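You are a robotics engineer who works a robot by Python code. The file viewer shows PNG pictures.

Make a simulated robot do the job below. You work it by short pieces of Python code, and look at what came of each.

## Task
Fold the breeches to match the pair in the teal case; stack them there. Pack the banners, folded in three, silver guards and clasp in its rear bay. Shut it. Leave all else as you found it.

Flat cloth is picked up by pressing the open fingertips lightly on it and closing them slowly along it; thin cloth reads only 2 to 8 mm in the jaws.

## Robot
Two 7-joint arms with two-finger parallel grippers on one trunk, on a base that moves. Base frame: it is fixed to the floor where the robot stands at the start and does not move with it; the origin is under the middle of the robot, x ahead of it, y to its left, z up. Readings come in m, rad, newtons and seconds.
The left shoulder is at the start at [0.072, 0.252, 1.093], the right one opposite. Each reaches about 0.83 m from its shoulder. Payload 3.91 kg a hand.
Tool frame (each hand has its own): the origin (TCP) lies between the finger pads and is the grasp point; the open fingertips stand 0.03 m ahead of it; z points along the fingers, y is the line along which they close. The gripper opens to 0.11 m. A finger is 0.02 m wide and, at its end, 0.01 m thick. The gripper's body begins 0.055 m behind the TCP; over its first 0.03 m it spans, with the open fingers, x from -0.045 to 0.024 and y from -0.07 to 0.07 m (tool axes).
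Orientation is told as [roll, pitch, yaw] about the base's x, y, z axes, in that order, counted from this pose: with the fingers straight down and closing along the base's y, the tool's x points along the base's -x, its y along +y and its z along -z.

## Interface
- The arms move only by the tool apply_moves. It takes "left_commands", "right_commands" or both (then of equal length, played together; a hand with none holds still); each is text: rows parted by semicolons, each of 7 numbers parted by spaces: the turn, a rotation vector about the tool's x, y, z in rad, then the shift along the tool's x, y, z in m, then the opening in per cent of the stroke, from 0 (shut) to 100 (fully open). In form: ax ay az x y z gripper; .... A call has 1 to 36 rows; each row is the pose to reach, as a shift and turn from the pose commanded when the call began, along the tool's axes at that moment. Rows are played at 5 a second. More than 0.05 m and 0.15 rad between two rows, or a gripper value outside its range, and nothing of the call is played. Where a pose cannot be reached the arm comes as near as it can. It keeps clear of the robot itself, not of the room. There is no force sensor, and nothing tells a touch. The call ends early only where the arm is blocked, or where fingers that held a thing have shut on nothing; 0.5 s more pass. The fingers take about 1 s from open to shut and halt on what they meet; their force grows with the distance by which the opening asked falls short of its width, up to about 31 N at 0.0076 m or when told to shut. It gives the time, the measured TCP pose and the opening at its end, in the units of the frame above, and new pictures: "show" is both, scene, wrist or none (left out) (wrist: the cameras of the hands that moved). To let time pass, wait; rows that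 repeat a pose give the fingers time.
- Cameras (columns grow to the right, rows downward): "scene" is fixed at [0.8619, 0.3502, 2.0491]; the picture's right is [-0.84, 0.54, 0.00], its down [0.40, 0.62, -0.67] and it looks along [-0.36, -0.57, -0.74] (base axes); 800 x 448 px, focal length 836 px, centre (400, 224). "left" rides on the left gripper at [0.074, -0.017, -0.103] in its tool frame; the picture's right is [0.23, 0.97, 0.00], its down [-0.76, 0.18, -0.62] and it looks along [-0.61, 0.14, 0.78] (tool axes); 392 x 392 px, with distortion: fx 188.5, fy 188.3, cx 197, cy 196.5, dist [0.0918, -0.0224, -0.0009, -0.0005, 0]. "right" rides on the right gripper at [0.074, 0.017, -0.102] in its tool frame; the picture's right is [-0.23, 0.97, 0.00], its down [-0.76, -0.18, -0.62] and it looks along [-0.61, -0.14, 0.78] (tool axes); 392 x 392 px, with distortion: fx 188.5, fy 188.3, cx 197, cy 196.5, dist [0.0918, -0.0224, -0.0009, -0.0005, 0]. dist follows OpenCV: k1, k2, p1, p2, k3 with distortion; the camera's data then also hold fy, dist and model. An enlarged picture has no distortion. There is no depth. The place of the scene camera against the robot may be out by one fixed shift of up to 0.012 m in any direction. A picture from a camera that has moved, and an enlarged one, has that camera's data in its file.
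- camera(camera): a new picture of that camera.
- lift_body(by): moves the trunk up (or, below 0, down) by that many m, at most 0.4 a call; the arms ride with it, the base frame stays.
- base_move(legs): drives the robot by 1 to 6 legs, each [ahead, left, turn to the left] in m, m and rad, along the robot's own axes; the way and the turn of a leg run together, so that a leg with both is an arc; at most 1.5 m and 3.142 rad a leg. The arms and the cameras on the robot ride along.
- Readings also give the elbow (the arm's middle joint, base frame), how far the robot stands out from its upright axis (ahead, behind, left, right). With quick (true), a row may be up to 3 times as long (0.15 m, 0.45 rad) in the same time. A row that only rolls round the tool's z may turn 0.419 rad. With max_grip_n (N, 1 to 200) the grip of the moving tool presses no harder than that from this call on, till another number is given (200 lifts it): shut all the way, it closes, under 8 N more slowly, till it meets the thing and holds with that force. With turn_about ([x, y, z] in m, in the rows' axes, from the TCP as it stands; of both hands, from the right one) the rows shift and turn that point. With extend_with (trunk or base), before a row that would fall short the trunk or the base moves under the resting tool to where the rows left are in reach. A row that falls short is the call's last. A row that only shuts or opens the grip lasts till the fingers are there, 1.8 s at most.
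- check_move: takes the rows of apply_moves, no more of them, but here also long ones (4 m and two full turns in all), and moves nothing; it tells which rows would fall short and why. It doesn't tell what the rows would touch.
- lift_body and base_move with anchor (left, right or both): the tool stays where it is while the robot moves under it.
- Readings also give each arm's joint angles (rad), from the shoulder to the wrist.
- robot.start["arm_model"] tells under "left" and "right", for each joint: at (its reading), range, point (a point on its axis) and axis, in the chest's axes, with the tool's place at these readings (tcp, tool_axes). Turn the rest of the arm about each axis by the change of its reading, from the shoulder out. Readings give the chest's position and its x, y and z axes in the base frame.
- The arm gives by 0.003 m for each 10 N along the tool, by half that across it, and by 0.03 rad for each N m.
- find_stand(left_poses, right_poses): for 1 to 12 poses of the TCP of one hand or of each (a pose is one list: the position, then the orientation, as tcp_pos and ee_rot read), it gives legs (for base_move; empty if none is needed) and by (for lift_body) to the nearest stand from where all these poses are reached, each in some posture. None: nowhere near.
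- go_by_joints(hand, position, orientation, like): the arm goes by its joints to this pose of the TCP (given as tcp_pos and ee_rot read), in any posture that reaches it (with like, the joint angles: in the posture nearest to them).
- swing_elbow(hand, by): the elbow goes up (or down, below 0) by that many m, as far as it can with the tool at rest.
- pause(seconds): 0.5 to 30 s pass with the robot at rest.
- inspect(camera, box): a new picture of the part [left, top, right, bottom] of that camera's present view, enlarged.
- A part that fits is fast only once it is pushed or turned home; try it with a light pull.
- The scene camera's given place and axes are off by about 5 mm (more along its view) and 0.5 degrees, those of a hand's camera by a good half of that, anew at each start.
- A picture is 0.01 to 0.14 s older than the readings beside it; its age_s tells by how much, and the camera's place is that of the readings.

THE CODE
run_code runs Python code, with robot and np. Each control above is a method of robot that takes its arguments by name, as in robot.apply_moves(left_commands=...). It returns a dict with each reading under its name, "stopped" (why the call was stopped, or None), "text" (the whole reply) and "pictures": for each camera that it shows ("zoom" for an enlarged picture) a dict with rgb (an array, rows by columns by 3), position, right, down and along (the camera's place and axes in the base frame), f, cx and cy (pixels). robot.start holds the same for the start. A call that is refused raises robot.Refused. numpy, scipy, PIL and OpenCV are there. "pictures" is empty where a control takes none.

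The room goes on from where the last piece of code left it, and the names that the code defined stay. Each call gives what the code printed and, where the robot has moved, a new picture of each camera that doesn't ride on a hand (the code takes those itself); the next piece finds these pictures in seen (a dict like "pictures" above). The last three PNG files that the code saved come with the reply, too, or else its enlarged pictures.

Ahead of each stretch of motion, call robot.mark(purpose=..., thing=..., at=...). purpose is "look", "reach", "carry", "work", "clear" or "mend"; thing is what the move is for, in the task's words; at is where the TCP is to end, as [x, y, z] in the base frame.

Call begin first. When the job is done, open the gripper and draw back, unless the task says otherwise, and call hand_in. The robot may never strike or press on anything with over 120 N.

Request:
begin()

```text
The code runs in /workdir/runs/start0.
time_s: 0.0
left_tcp_pos: [0.3678, 0.0073, 1.2873]
left_ee_rot: [-0.006, 0.005, -0.002]
left_width: 0.11
left_joint angles: [2.859, 0.147, -1.339, 1.316, 2.293, -2.009, 1.431]
left_elbow: [0.309, 0.272, 1.328]
right_tcp_pos: [0.2649, -0.339, 1.2913]
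right_ee_rot: [-0.007, 0.0, -0.005]
right_width: 0.11
right_joint angles: [0.876, 2.473, 0.36, 1.815, -0.473, 1.911, -2.681]
right_elbow: [0.007, -0.4501, 1.3549]
trunk travel left (down, up): [-0.357, 0.157]
robot x, y, heading: [0.0002, -0.0017, 0.003]
stands out: [0.41, 0.3, 0.34, 0.53]
chest position: [0.0549, -0.0, 1.1033]
chest axes: [[0.8639, 0.0, -0.5037], [0.0, 1.0, 0.0], [0.5037, 0.0, 0.8639]]
at 0 s; pictures: scene
```

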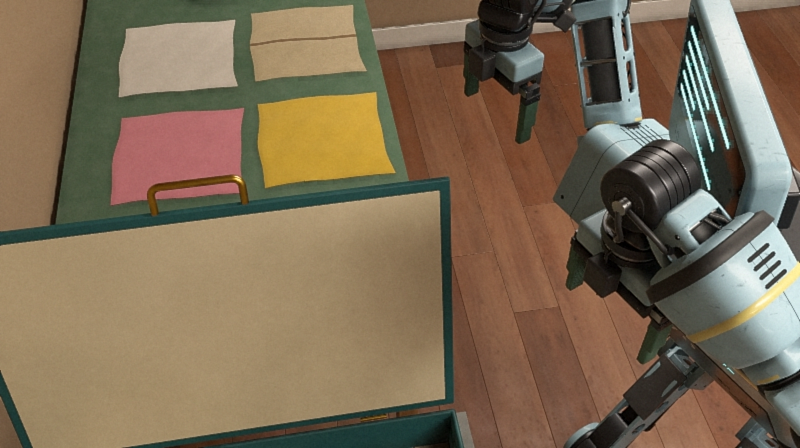

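```python
from PIL import Image
print(robot.start.keys())
print(robot.start['text'])
print(robot.start['arm_model'])
for c in ['left','right','scene']:
    r=robot.camera(camera=c)
    p=r['pictures'][c]
    print({k:v for k,v in p.items() if k!='rgb'})
    Image.fromarray(p['rgb']).resize((p['rgb'].shape[1]*2,p['rgb'].shape[0]*2),Image.LANCZOS).save(c+'.png')
```

```text
dict_keys(['stopped', 'text', 'time_s', 'left_tcp_pos', 'left_ee_rot', 'left_width', 'left_joint angles', 'left_elbow', 'right_tcp_pos', 'right_ee_rot', 'right_width', 'right_joint angles', 'right_elbow', 'trunk travel left (down, up)', 'robot x, y, heading', 'stands out', 'chest position', 'chest axes', 'pictures', 'arm_model'])
time_s: 0.0
left_tcp_pos: [0.3678, 0.0073, 1.2873]
left_ee_rot: [-0.006, 0.005, -0.002]
left_width: 0.11
left_joint angles: [2.859, 0.147, -1.339, 1.316, 2.293, -2.009, 1.431]
left_elbow: [0.309, 0.272, 1.328]
right_tcp_pos: [0.2649, -0.339, 1.2913]
right_ee_rot: [-0.007, 0.0, -0.005]
right_width: 0.11
right_joint angles: [0.876, 2.473, 0.36, 1.815, -0.473, 1.911, -2.681]
right_elbow: [0.007, -0.4501, 1.3549]
trunk travel left (down, up): [-0.357, 0.157]
robot x, y, heading: [0.0002, -0.0017, 0.003]
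stands out: [0.41, 0.3, 0.34, 0.53]
chest position: [0.0549, -0.0, 1.1033]
chest axes: [[0.8639, 0.0, -0.5037], [0.0, 1.0, 0.0], [0.5037, 0.0, 0.8639]]
{'left': {'at': [2.85885, 0.14661, -1.33797, 1.31633, 2.29406, -2.00835, 1.43152], 'range': [[-1.15192, 2.96706], [-0.40143, 2.56563], [-2.56563, 2.56563], [0.03491, 2.51327], [-2.86234, 2.86234], [-2.00713, 2.00713], [-3.00197, 3.00197]], 'point': [[0.02, 0.182, 0.0], [0.02, 0.252, 0.0], [0.0476, 0.2666, 0.0948], [0.1064, 0.2717, 0.3222], [0.1053, 0.1953, 0.3909], [0.0831, 0.0083, 0.4814], [0.1105, 0.008, 0.4337]], 'axis': [[0.0, -1.0, 0.0], [-0.9603, 0.0, 0.279], [-0.276, -0.146, -0.95], [0.9438, -0.2282, -0.2391], [0.1065, 0.8949, -0.4334], [-0.8592, -0.1366, -0.4931], [-0.4984, 0.0058, 0.8669]], 'slides': [False, False, False, False, False, False, False], 'tcp': [0.1778, 0.0072, 0.3167], 'tool_axes': [[-0.8669, 0.0024, -0.4985], [0.0049, 1.0, -0.0038], [0.4984, -0.0058, -0.8669]]}, 'right': {'at': [0.87633, 2.47366, 0.35919, 1.81427, -0.47333, 1.91079, -2.68135], 'range': [[-1.15192, 2.96706], [-0.40143, 2.56563], [-2.56563, 2.56563], [0.03491, 2.51327], [-2.86234, 2.86234], [-2.00713, 2.00713], [-3.00197, 3.00197]], 'point': [[0.02, -0.182, 0.0], [0.02, -0.252, 0.0], [-0.0402, -0.3138, 0.0502], [-0.1678, -0.4498, 0.193], [-0.1268, -0.4249, 0.2838], [-0.0089, -0.3377, 0.4326], [0.0189, -0.3381, 0.3851]], 'axis': [[0.0, -1.0, 0.0], [-0.6399, 0.0, -0.7684], [-0.6033, -0.6193, 0.5024], [-0.6705, 0.735, 0.1009], [0.5645, 0.4172, 0.7122], [-0.3773, 0.8979, -0.2269], [0.5038, -0.0066, -0.8638]], 'slides': [False, False, False, False, False, False, False], 'tcp': [0.0869, -0.339, 0.2685], 'tool_axes': [[-0.8638, 0.0044, -0.5039], [0.0071, 1.0, -0.0035], [0.5038, -0.0066, -0.8638]]}}
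{'position': array([ 0.2943, -0.0089,  1.3906]), 'right': array([-0.2263,  0.9741, -0.0049]), 'down': array([0.7661, 0.181 , 0.6168]), 'along': array([ 0.6016,  0.1358, -0.7872]), 'f': 188.5, 'cx': 197.0, 'cy': 196.5, 'fy': 188.3, 'dist': array([ 0.0918, -0.0224, -0.0009, -0.0005,  0.    ]), 'model': 'radial', 'age_s': 0.04}
{'position': array([ 0.1906, -0.3208,  1.3938]), 'right': array([ 0.2303,  0.9731, -0.0073]), 'down': array([ 0.7616, -0.1755,  0.6237]), 'along': array([ 0.6057, -0.1492, -0.7816]), 'f': 188.5, 'cx': 197.0, 'cy': 196.5, 'fy': 188.3, 'dist': array([ 0.0918, -0.0224, -0.0009, -0.0005,  0.    ]), 'model': 'radial', 'age_s': 0.035}
{'position': array([0.8619, 0.3502, 2.0491]), 'right': array([-0.8444,  0.5357,  0.    ]), 'down': array([ 0.3961,  0.6244, -0.6733]), 'along': array([-0.3606, -0.5685, -0.7394]), 'f': 836.0, 'cx': 400.0, 'cy': 224.0, 'age_s': 0.066}
at 0 s; pictures: left.png, right.png, scene.png
```

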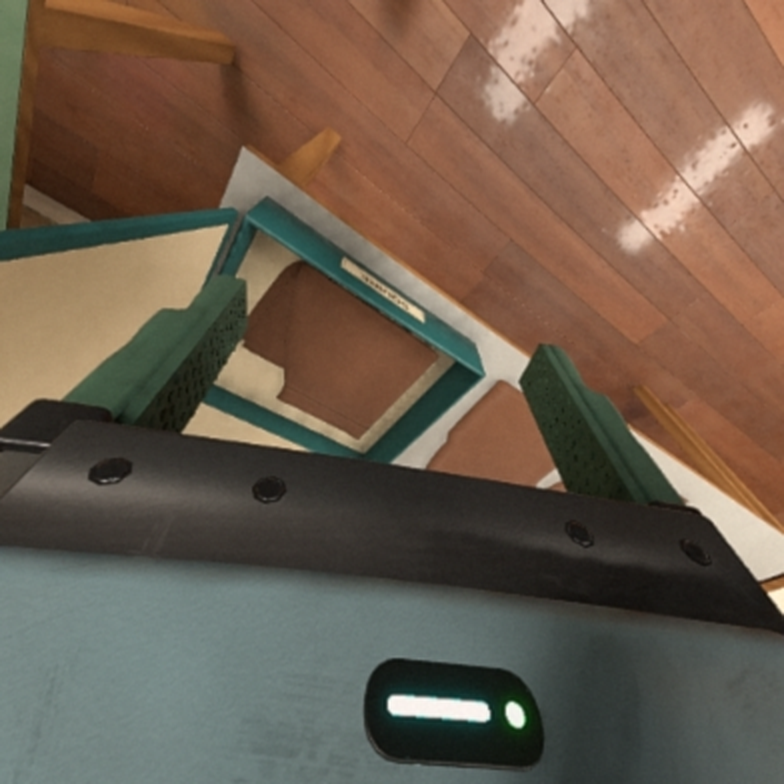

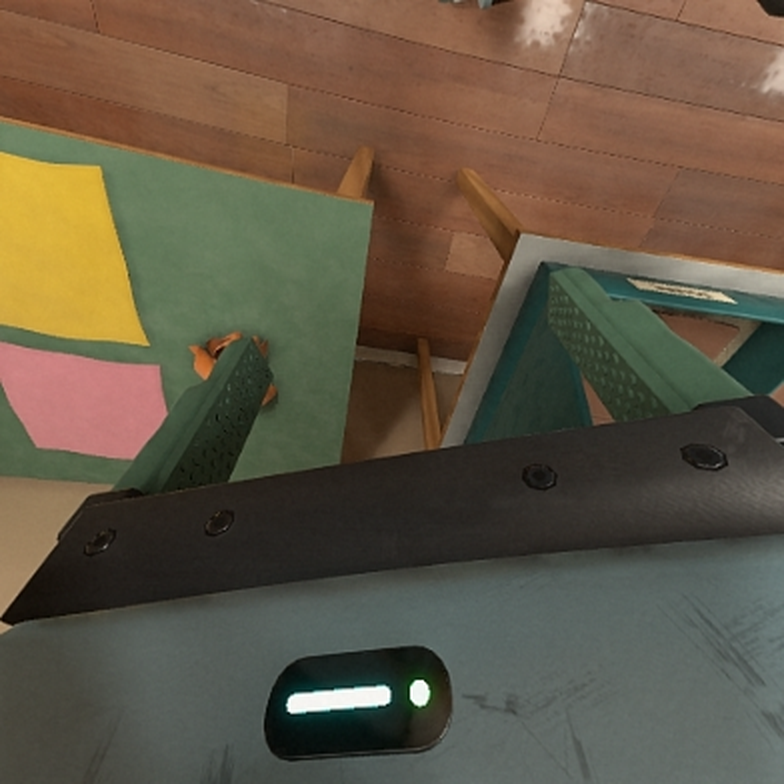

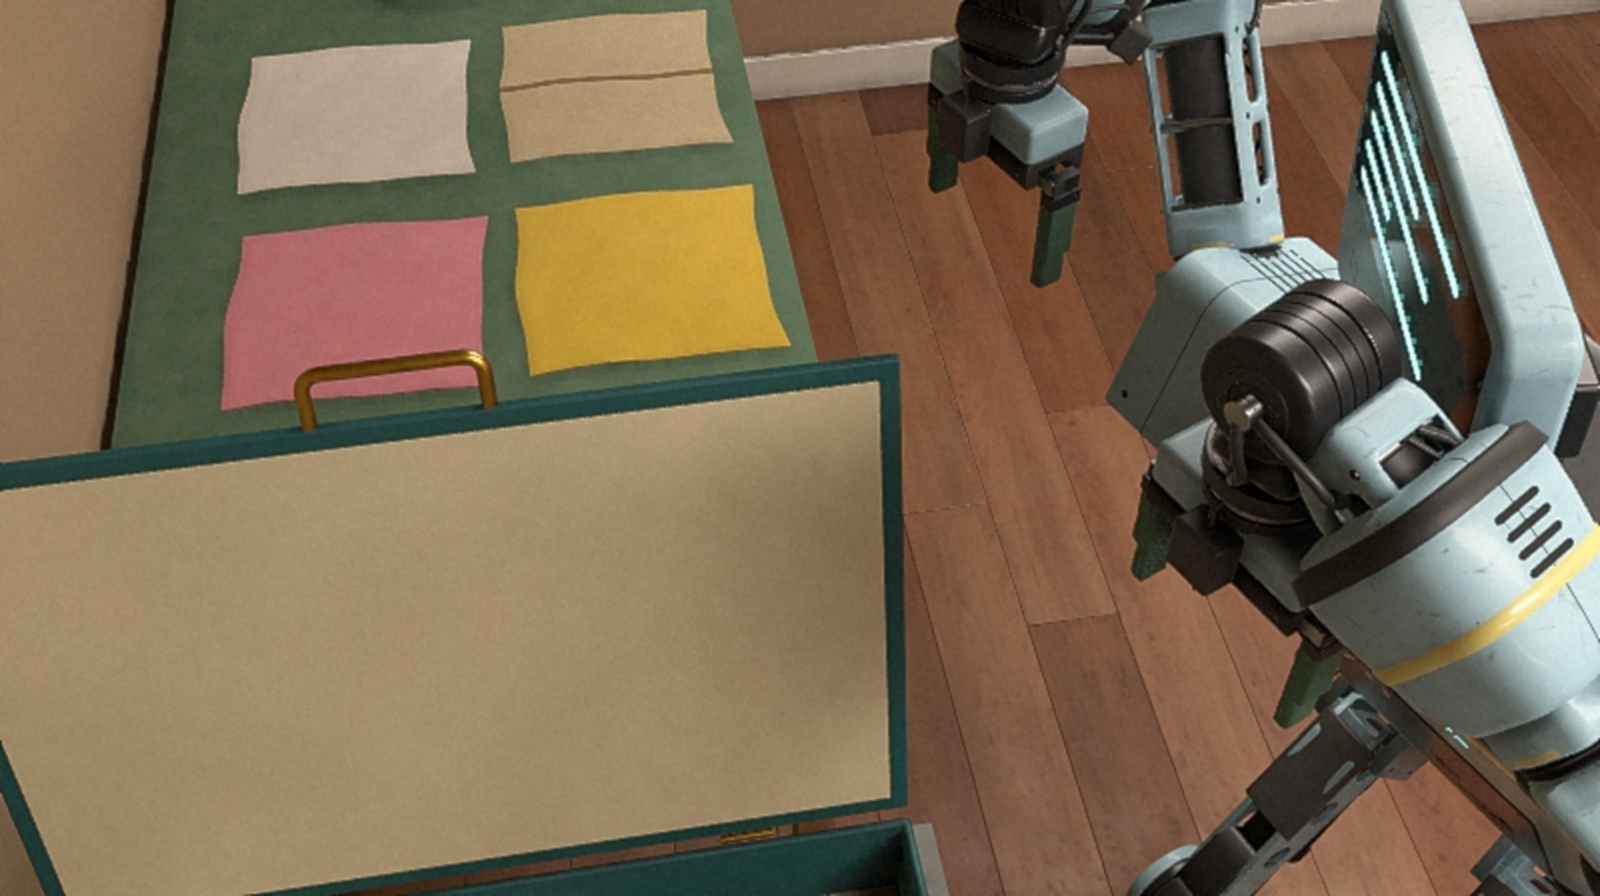

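```python
import cv2
from scipy.spatial.transform import Rotation as Rot
np.set_printoptions(precision=4,suppress=True,linewidth=150)
def cam(c):
    return robot.camera(camera=c)['pictures'][c]
def Rc(p): return np.stack([p['right'],p['down'],p['along']],1)
def Kd(p):
    K=np.array([[p['f'],0,p['cx']],[0,p.get('fy',p['f']),p['cy']],[0,0,1.]])
    d=np.array(p['dist'],float) if 'dist' in p and p['dist'] is not None else np.zeros(5)
    return K,d
def ray(p,u,v):
    K,d=Kd(p)
    x=cv2.undistortPointsIter(np.array([[[u,v]]],float),K,d,None,None,(3,50,1e-9))[0,0] if hasattr(cv2,'undistortPointsIter') else cv2.undistortPoints(np.array([[[u,v]]],float),K,d)[0,0]
    r=Rc(p)@np.array([x[0],x[1],1.]); return r/np.linalg.norm(r)
def onz(p,u,v,z):
    r=ray(p,u,v); o=np.array(p['position']); return o+r*(z-o[2])/r[2]
def proj(p,P):
    P=np.atleast_2d(np.array(P,float)); K,d=Kd(p)
    c=(P-p['position'])@Rc(p)
    x=c[:,0]/c[:,2]; y=c[:,1]/c[:,2]; r2=x*x+y*y
    s=1+d[0]*r2+d[1]*r2**2+d[4]*r2**3
    xd=x*s+2*d[2]*x*y+d[3]*(r2+2*x*x); yd=y*s+d[2]*(r2+2*y*y)+2*d[3]*x*y
    uv=np.stack([K[0,0]*xd+K[0,2],K[1,1]*yd+K[1,2]],1)
    uv[(c[:,2]<=0.01)|(r2>3.2)]=-1e4
    return uv
def tri(*obs):
    A=np.zeros((3,3));b=np.zeros(3);rs=[]
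    for p,u,v in obs:
        r=ray(p,u,v);M=np.eye(3)-np.outer(r,r);A+=M;b+=M@p['position'];rs.append((M,p['position']))
    X=np.linalg.solve(A,b)
    return X,[round(float(np.linalg.norm(M@(X-o))),4) for M,o in rs]
def save(p,name,s=2):
    im=p['rgb'] if isinstance(p,dict) else p
    Image.fromarray(im).resize((int(im.shape[1]*s),int(im.shape[0]*s)),Image.LANCZOS).save(name)
def top(p,z,xr,yr,res=0.002,grid=0.1,name=None):
    # top-down view: up=+x, left=+y
    xs=np.arange(xr[1],xr[0],-res); ys=np.arange(yr[1],yr[0],-res)
    X,Y=np.meshgrid(xs,ys,indexing='ij')
    uv=proj(p,np.stack([X.ravel(),Y.ravel(),np.full(X.size,z)],1)).reshape(*X.shape,2).astype(np.float32)
    im=cv2.remap(p['rgb'],uv[...,0]-0.5,uv[...,1]-0.5,cv2.INTER_CUBIC)
    if grid:
        im=im.copy();ov=im.copy()
        for x in np.arange(np.ceil(xr[0]/grid)*grid,xr[1],grid):
            r=int(round((xr[1]-x)/res));cv2.line(ov,(0,r),(im.shape[1],r),(0,255,255),1);cv2.putText(im,'%.2f'%x,(0,r-2),0,0.4,(255,255,0),1);cv2.putText(ov,'%.2f'%x,(0,r-2),0,0.4,(255,255,0),1)
        for y in np.arange(np.ceil(yr[0]/grid)*grid,yr[1],grid):
            c=int(round((yr[1]-y)/res));cv2.line(ov,(c,0),(c,im.shape[0]),(0,255,255),1);cv2.putText(im,'%.2f'%y,(c+2,10),0,0.4,(255,255,0),1);cv2.putText(ov,'%.2f'%y,(c+2,10),0,0.4,(255,255,0),1)
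        im=cv2.addWeighted(im,0.7,ov,0.3,0)
    if name: Image.fromarray(im).save(name)
    return im
S0=cam('scene');L0=cam('left');R0=cam('right')
# yellow corners
print(tri((S0,790/2,346/2),(R0,101/2,166/2)))
print(tri((S0,530/2,376/2),(R0,149/2,346/2)))
print(tri((S0,480/2,387/2),(R0,160/2,366/2)))
print('case corner',tri((S0,908/2,820/2),(L0,268/2,197/2),(R0,541/2,262/2)))
print('table corner',tri((S0,932/2,824/2),(L0,245/2,146/2),(R0,521/2,234/2)))
z=robot.inspect(camera='left',box=[90,60,300,270])['pictures']['zoom'];print({k:v for k,v in z.items() if k!='rgb'},z['rgb'].shape);save(z,'a.png',1)
z=robot.inspect(camera='right',box=[0,50,200,250])['pictures']['zoom'];save(z,'b.png',1)
z=robot.inspect(camera='scene',box=[40,0,440,224])['pictures']['zoom'];save(z,'c.png',1)
```

```text
(array([ 0.1957, -0.7118,  0.8239]), [0.0062, 0.0062])
(array([ 0.4433, -0.8286,  0.8149]), [0.0043, 0.0043])
(array([ 0.4911, -0.8485,  0.8046]), [0.0066, 0.0066])
case corner (array([ 0.4291, -0.1617,  0.8587]), [0.0156, 0.0217, 0.0085])
table corner (array([ 0.395 , -0.183 ,  0.8138]), [0.0024, 0.0038, 0.0023])
{'position': array([ 0.2943, -0.0089,  1.3906]), 'right': array([-0.2263,  0.9741, -0.0049]), 'down': array([0.7661, 0.181 , 0.6168]), 'along': array([ 0.6016,  0.1358, -0.7872]), 'f': 361.4, 'cx': 199.4, 'cy': 252.1, 'age_s': 0.04} (392, 392, 3)
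at 0 s; pictures: a.png, b.png, c.png
```

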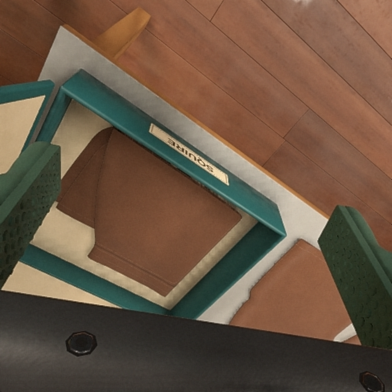

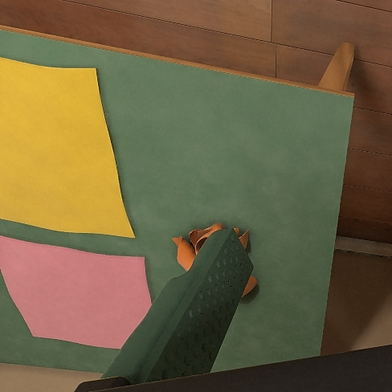

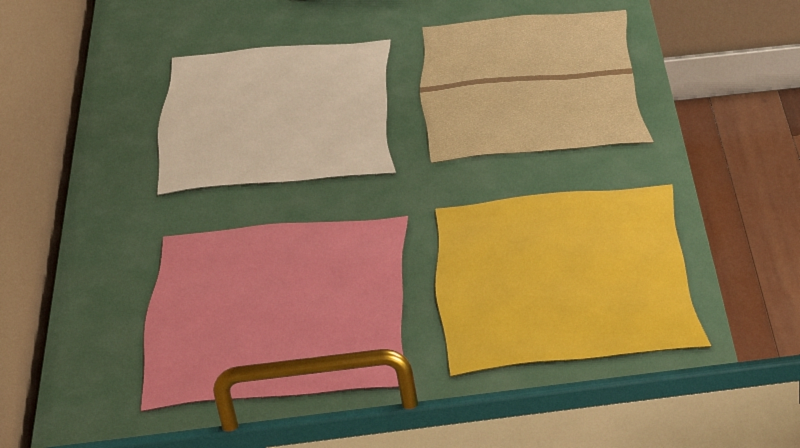

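```python
a=top(S0,0.81,(-0.6,1.3),(-1.6,0.6),0.003)
b=top(L0,0.81,(-0.6,1.3),(-1.2,1.0),0.003)
c=top(R0,0.81,(-0.6,1.3),(-1.6,0.6),0.003)
save(a,'a.png',1.3);save(b,'b.png',1.3);save(c,'c.png',1.3)
```

```text
at 0 s; pictures: a.png, b.png, c.png
```

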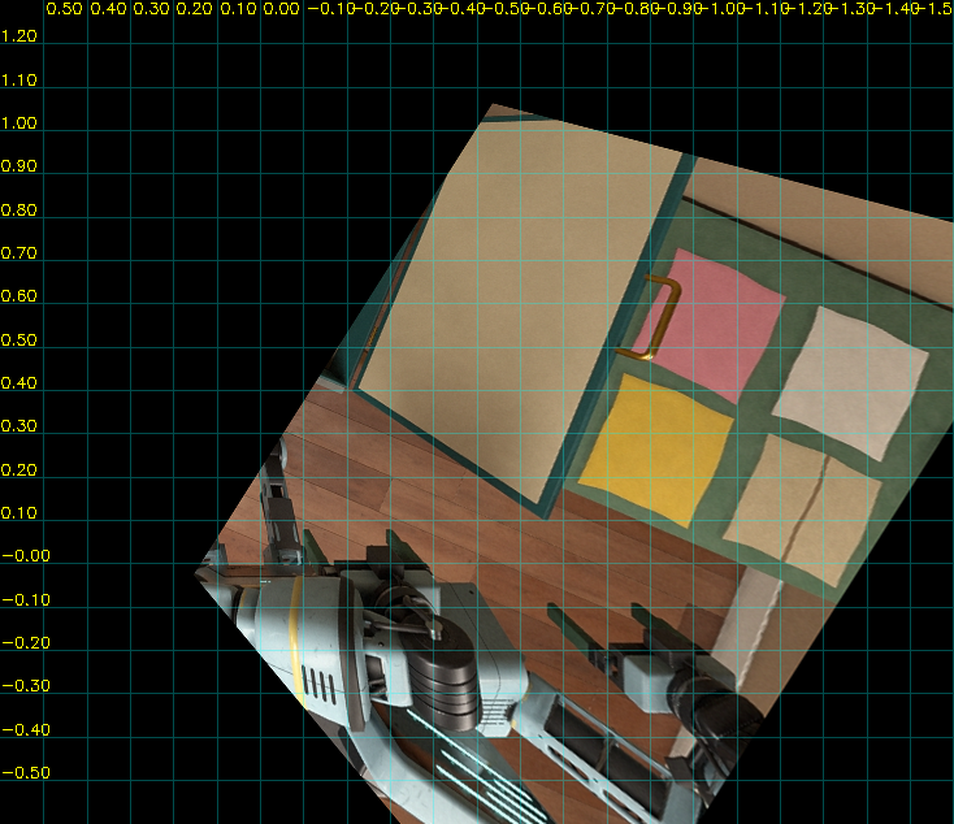

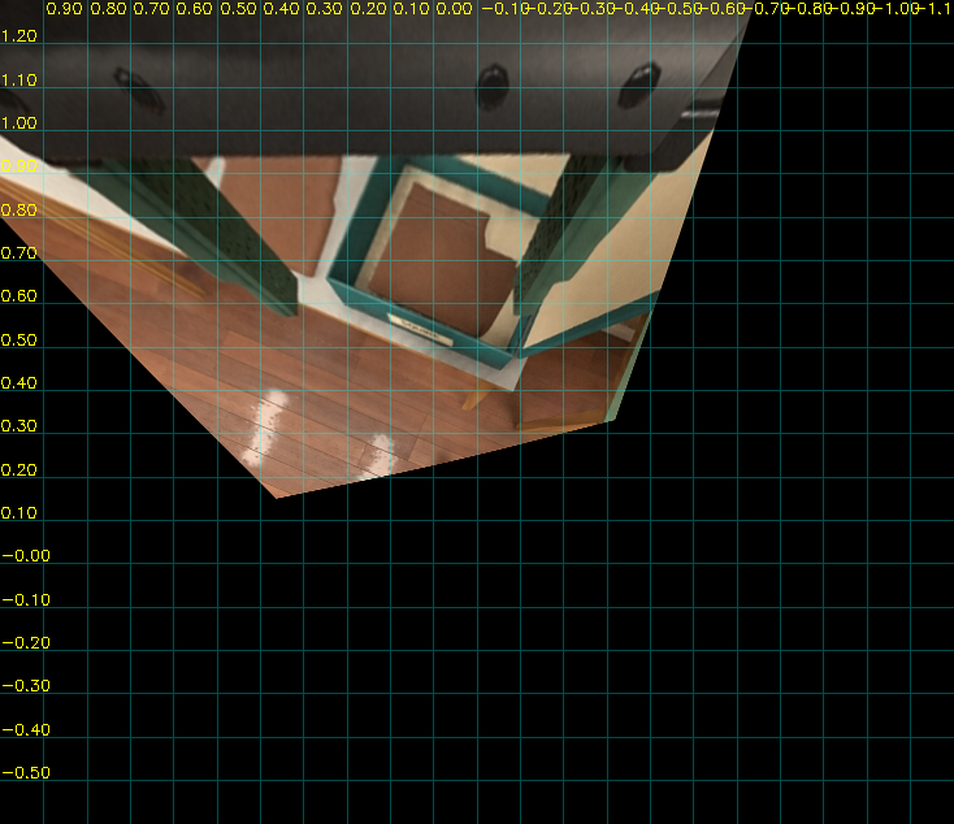

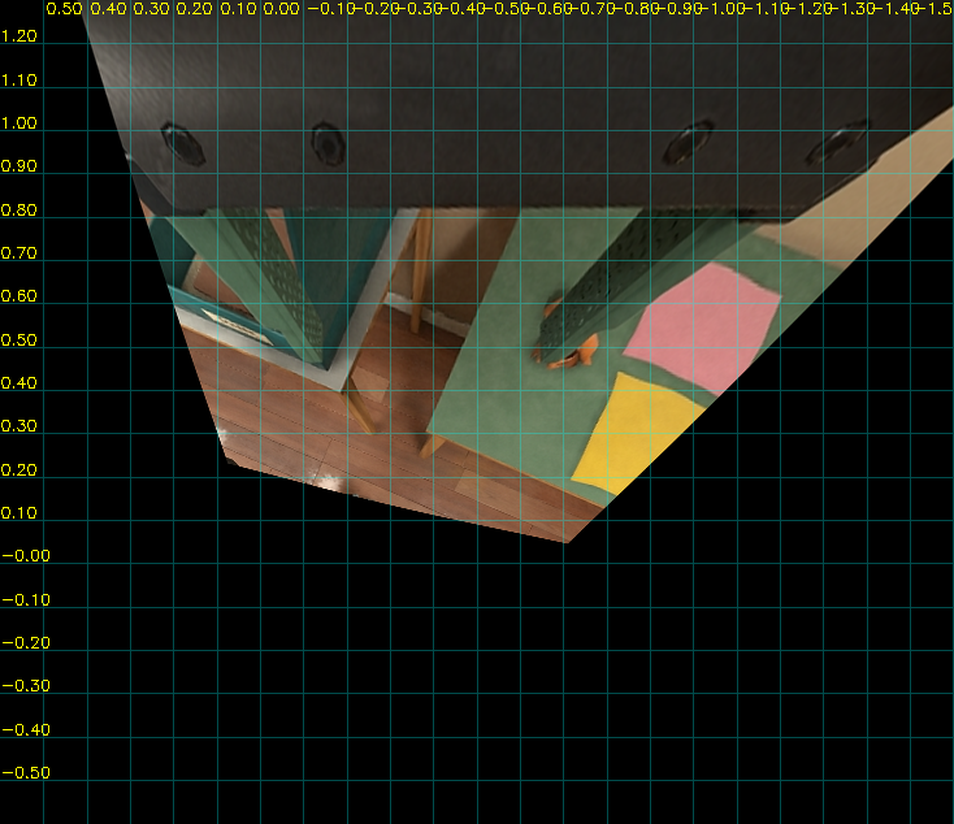

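```python
e=[onz(L0,u/2,v/2,0.81) for u,v in [(245,146),(400,261),(525,352),(700,472),(783,530)]]
e=np.array(e);print(e)
print(np.degrees(np.arctan(np.polyfit(e[:,1],e[:,0],1)[0])))
g=np.array([onz(R0,u/2,v/2,0.81) for u,v in [(374,202),(200,165),(2,121)]]);print(g,np.degrees(np.arctan(np.polyfit(g[:,1],g[:,0],1)[0])))
g2=np.array([onz(S0,u/2,v/2,0.81) for u,v in [(817,360),(732,2)]]);print(g2,np.degrees(np.arctan(np.polyfit(g2[:,1],g2[:,0],1)[0])))
g3=np.array([onz(S0,u/2,v/2,0.81) for u,v in [(111,448),(174,2)]]);print(g3,np.degrees(np.arctan(np.polyfit(g3[:,1],g3[:,0],1)[0])))
TH=np.radians(-23.2)
def Rz(a): return Rot.from_euler('z',a).as_matrix()
def W(p): return Rz(TH)@np.array(p,float)     # table frame -> base frame
def T(p): return (Rz(-TH)@np.array(p,float).T).T
print(T(e),T(g),T(g2),T(g3))
h=tri((S0,906/2,804/2),(L0,236/2,212/2));print(h,T(h[0]))
# lid top front corner: same u as hinge corner
r=T(ray(S0,898/2,356/2));o=T(S0['position']);u0=T(h[0])[0]
print(o+r*(u0-o[0])/r[0])
```

```text
[[ 0.3965 -0.1803  0.81  ]
 [ 0.4872  0.0424  0.81  ]
 [ 0.594   0.2973  0.81  ]
 [ 0.799   0.7973  0.81  ]
 [ 0.9375  1.1263  0.81  ]]
22.479675275994854
[[ 0.3063 -0.3811  0.81  ]
 [ 0.2175 -0.5905  0.81  ]
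 [ 0.1314 -0.7942  0.81  ]] 22.949482668114545
[[ 0.1754 -0.6987  0.81  ]
 [-0.0941 -1.3251  0.81  ]] 23.28200384431696
[[ 0.8407 -0.9724  0.81  ]
 [ 0.5296 -1.7208  0.81  ]] 22.57328982363992
[[ 0.4355 -0.0095  0.81  ]
 [ 0.4311  0.2309  0.81  ]
 [ 0.4288  0.5073  0.81  ]
 [ 0.4203  1.0476  0.81  ]
 [ 0.418   1.4046  0.81  ]] [[ 0.4317 -0.2296  0.81  ]
 [ 0.4326 -0.457   0.81  ]
 [ 0.4336 -0.6783  0.81  ]] [[ 0.4364 -0.5731  0.81  ]
 [ 0.4355 -1.255   0.81  ]] [[ 1.1558 -0.5626  0.81  ]
 [ 1.1647 -1.373   0.81  ]]
(array([ 0.4415, -0.16  ,  0.924 ]), [0.0015, 0.0015]) [0.4688 0.0269 0.924 ]
[ 0.4688 -0.089   1.2912]
at 0 s; pictures: none, as the robot has not moved
```

```python
TH=np.radians(-23.0)
R0m=np.diag([-1.,1,-1])
def Rrpy(e): return Rot.from_euler('xyz',e).as_matrix()@R0m
def rpy(R): return Rot.from_matrix(R@R0m).as_euler('xyz')
last=robot.start
def upd(r):
    global last
    last=r; return r
def pose(h,r=None):
    r=r or last
    return np.array(r[h+'_tcp_pos']),Rrpy(r[h+'_ee_rot'])
def poseT(h,r=None):
    p,R=pose(h,r); return T(p),Rz(-TH)@R
def status(r=None):
    r=r or last
    if r.get('stopped'): print('STOPPED:',r['stopped'])
    for h in ['left','right']:
        p,R=poseT(h,r); print(h,'T',p,'rpy',np.degrees(rpy(R)).round(1),'w',r[h+'_width'],'q',np.array(r[h+'_joint angles']).round(2),'elb',T(r[h+'_elbow']).round(3))
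    b=r['robot x, y, heading'];print('t',r['time_s'],'base T',T([b[0],b[1],0])[:2],'hd',round(np.degrees(b[2]-TH),2),'chest',T(r['chest position']),'trunk',r['trunk travel left (down, up)'],'out',r['stands out'])
def leg_to(u,v,hd=0.0):
    b=last['robot x, y, heading'];tgt=W([u,v,0]);phi=TH+hd-b[2]
    d=(Rz(-b[2])@(tgt-np.array([b[0],b[1],0])))[:2]
    if abs(phi)>1e-4:
        A=np.array([[np.sin(phi),-(1-np.cos(phi))],[1-np.cos(phi),np.sin(phi)]])/phi; d=np.linalg.solve(A,d)
    return [float(d[0]),float(d[1]),float(phi)]
print(T(onz(S0,580,440,0.1)),onz(S0,580,440,0.1))
lg=leg_to(0.06,0.72);print(lg)
robot.mark(purpose='reach',thing='breeches',at=list(W([0.43,0.73,1.287])))
r=upd(robot.base_move(legs=[lg]));status()
L1=cam('left');R1=cam('right');save(L1,'a.png');save(R1,'b.png')
```

```text
[ 0.0354 -0.2811  0.1   ] [-0.0772 -0.2726  0.1   ]
[0.20423710616368998, 0.6996647001698658, -0.4044257279586958]
left T [0.4325 0.7249 1.2872] rpy [-0.4  0.4 -0.9] w 0.11 q [ 2.86  0.15 -1.34  1.32  2.29 -2.01  1.43] elb [0.377 0.989 1.328]
right T [0.325  0.3799 1.2916] rpy [-0.4  0.  -1. ] w 0.11 q [ 0.88  2.47  0.36  1.82 -0.47  1.91 -2.68] elb [0.065 0.272 1.355]
t 6.4 base T [0.0618 0.7203] hd -0.55 chest [0.1191 0.7215 1.1032] trunk [-0.357, 0.157] out [0.41, 0.3, 0.34, 0.53]
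at 6 s; pictures: scene, a.png, b.png
```

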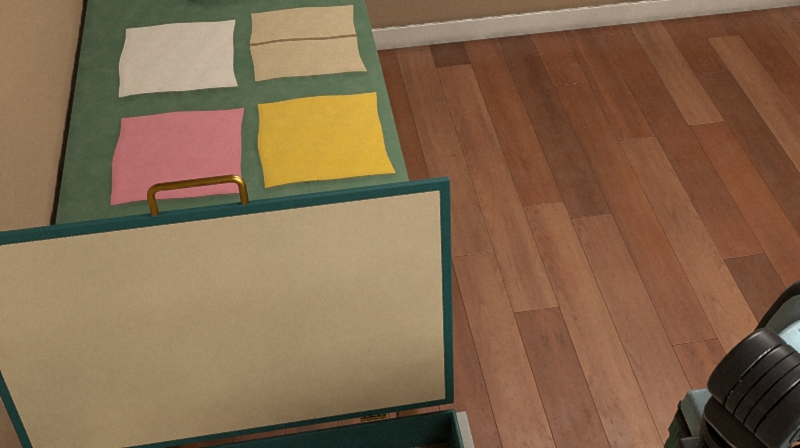

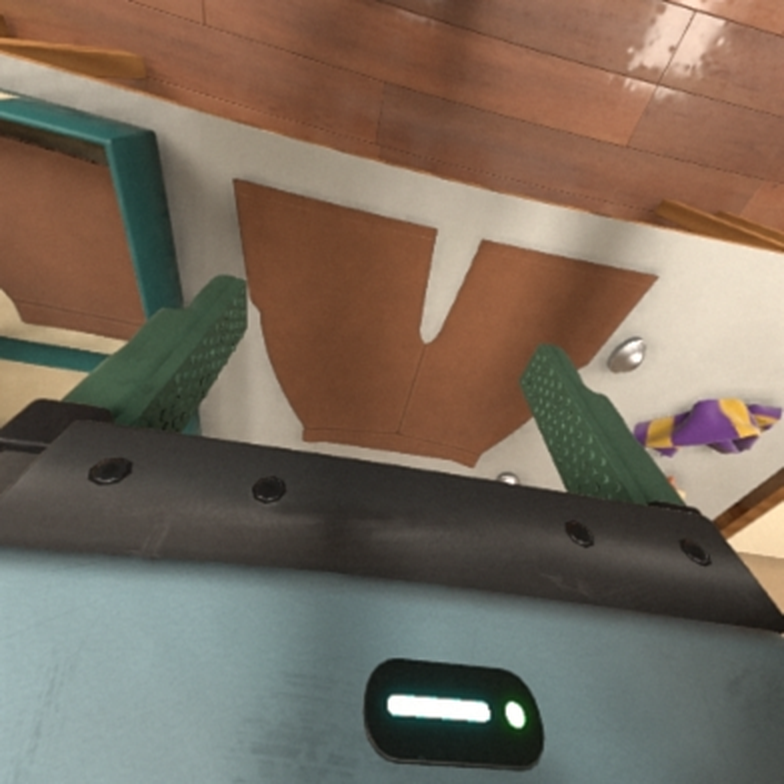

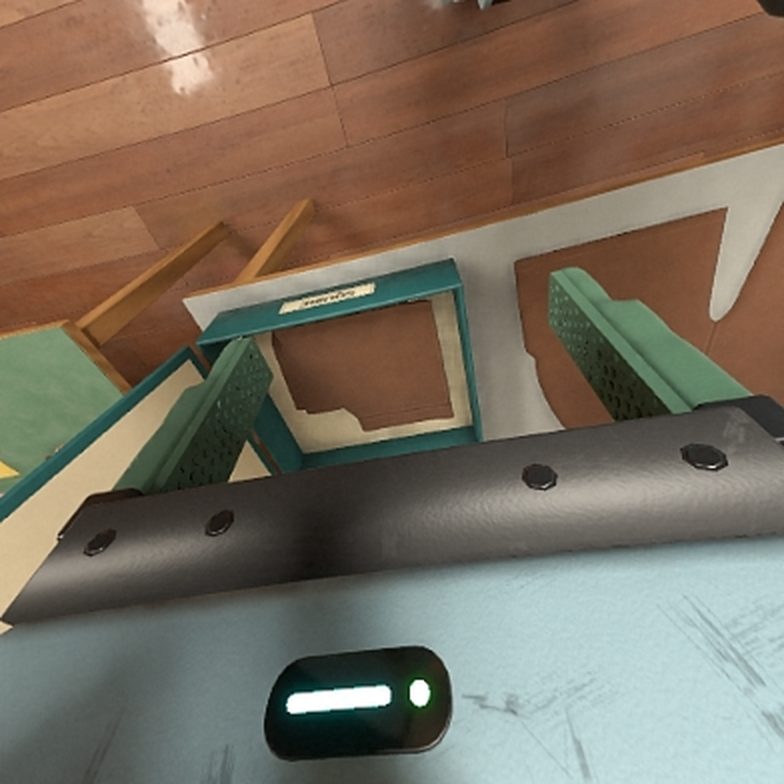

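```python
def toT(p):
    q=dict(p)
    for k in ['position','right','down','along']: q[k]=T(p[k])
    return q
def camT(c): return toT(cam(c))
def zoomT(c,box): return toT(robot.inspect(camera=c,box=[int(b) for b in box])['pictures']['zoom'])
L1t,R1t,L0t,R0t,S0t=[toT(x) for x in (L1,R1,L0,R0,S0)]
top(L1t,0.81,(0.35,1.25),(0.1,1.8),0.0015,name='a.png')
zs=[zoomT('left',[110,80,240,210]),zoomT('left',[210,100,340,230]),zoomT('left',[290,150,392,252]),zoomT('right',[120,120,250,250])]
save(np.vstack([np.hstack([zs[0]['rgb'],zs[1]['rgb']]),np.hstack([zs[2]['rgb'],zs[3]['rgb']])]),'b.png',1.6)
top(R1t,0.82,(0.35,1.15),(-0.2,1.0),0.0012,name='c.png')
```

```text
at 6 s; pictures: a.png, b.png, c.png
```

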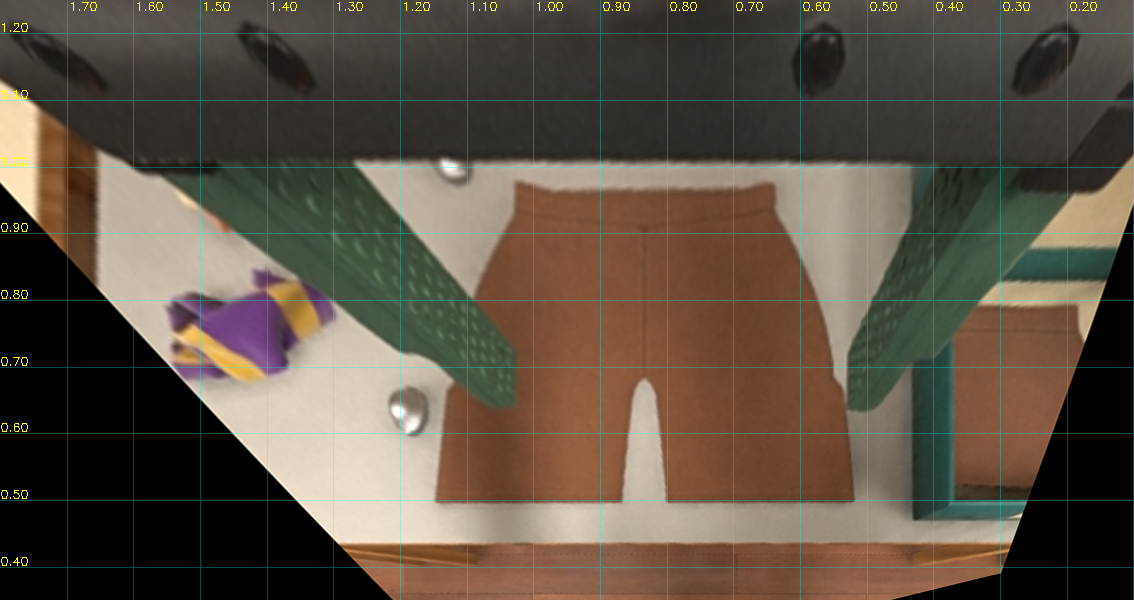

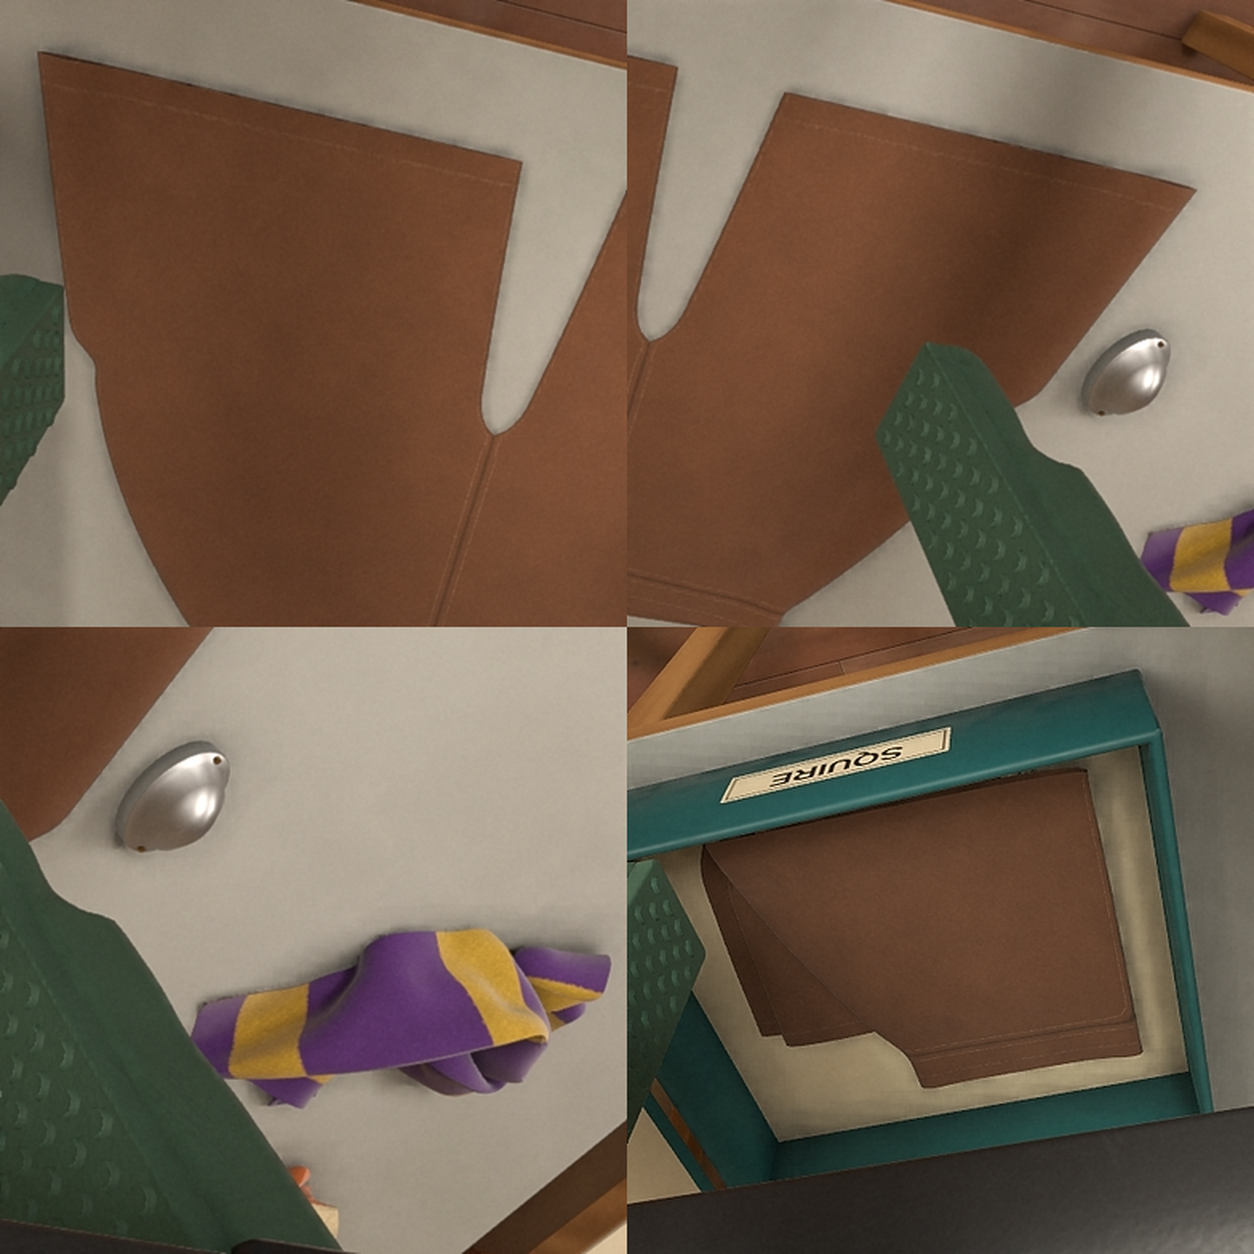

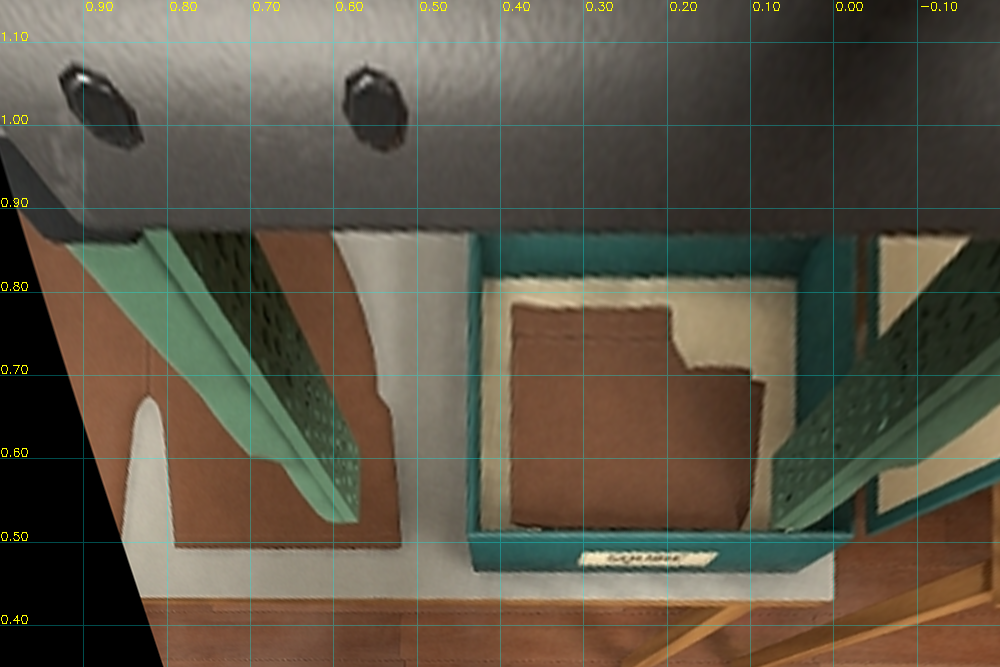

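```python
zs=[zoomT('right',[130,160,195,225]),zoomT('right',[175,160,240,225]),zoomT('right',[130,135,195,200]),zoomT('left',[0,40,130,170])]
def gam(im,g=0.7): return (255*(im/255.)**g).astype(np.uint8)
save(gam(np.vstack([np.hstack([zs[0]['rgb'],zs[1]['rgb']]),np.hstack([zs[2]['rgb'],zs[3]['rgb']])])),'a.png',1.6)
zs=[zoomT('left',[220,205,285,270]),zoomT('left',[310,215,375,280]),zoomT('right',[190,0,290,100]),zoomT('right',[0,170,100,270])]
save(np.vstack([np.hstack([zs[0]['rgb'],zs[1]['rgb']]),np.hstack([zs[2]['rgb'],zs[3]['rgb']])]),'b.png',1.6)
save(gam(S0['rgb'][200:448,500:800]),'c.png',4)
print(onz(R1t,240,3,0.05))
```

```text
[0.1801 0.6193 0.05  ]
at 6 s; pictures: a.png, b.png, c.png
```

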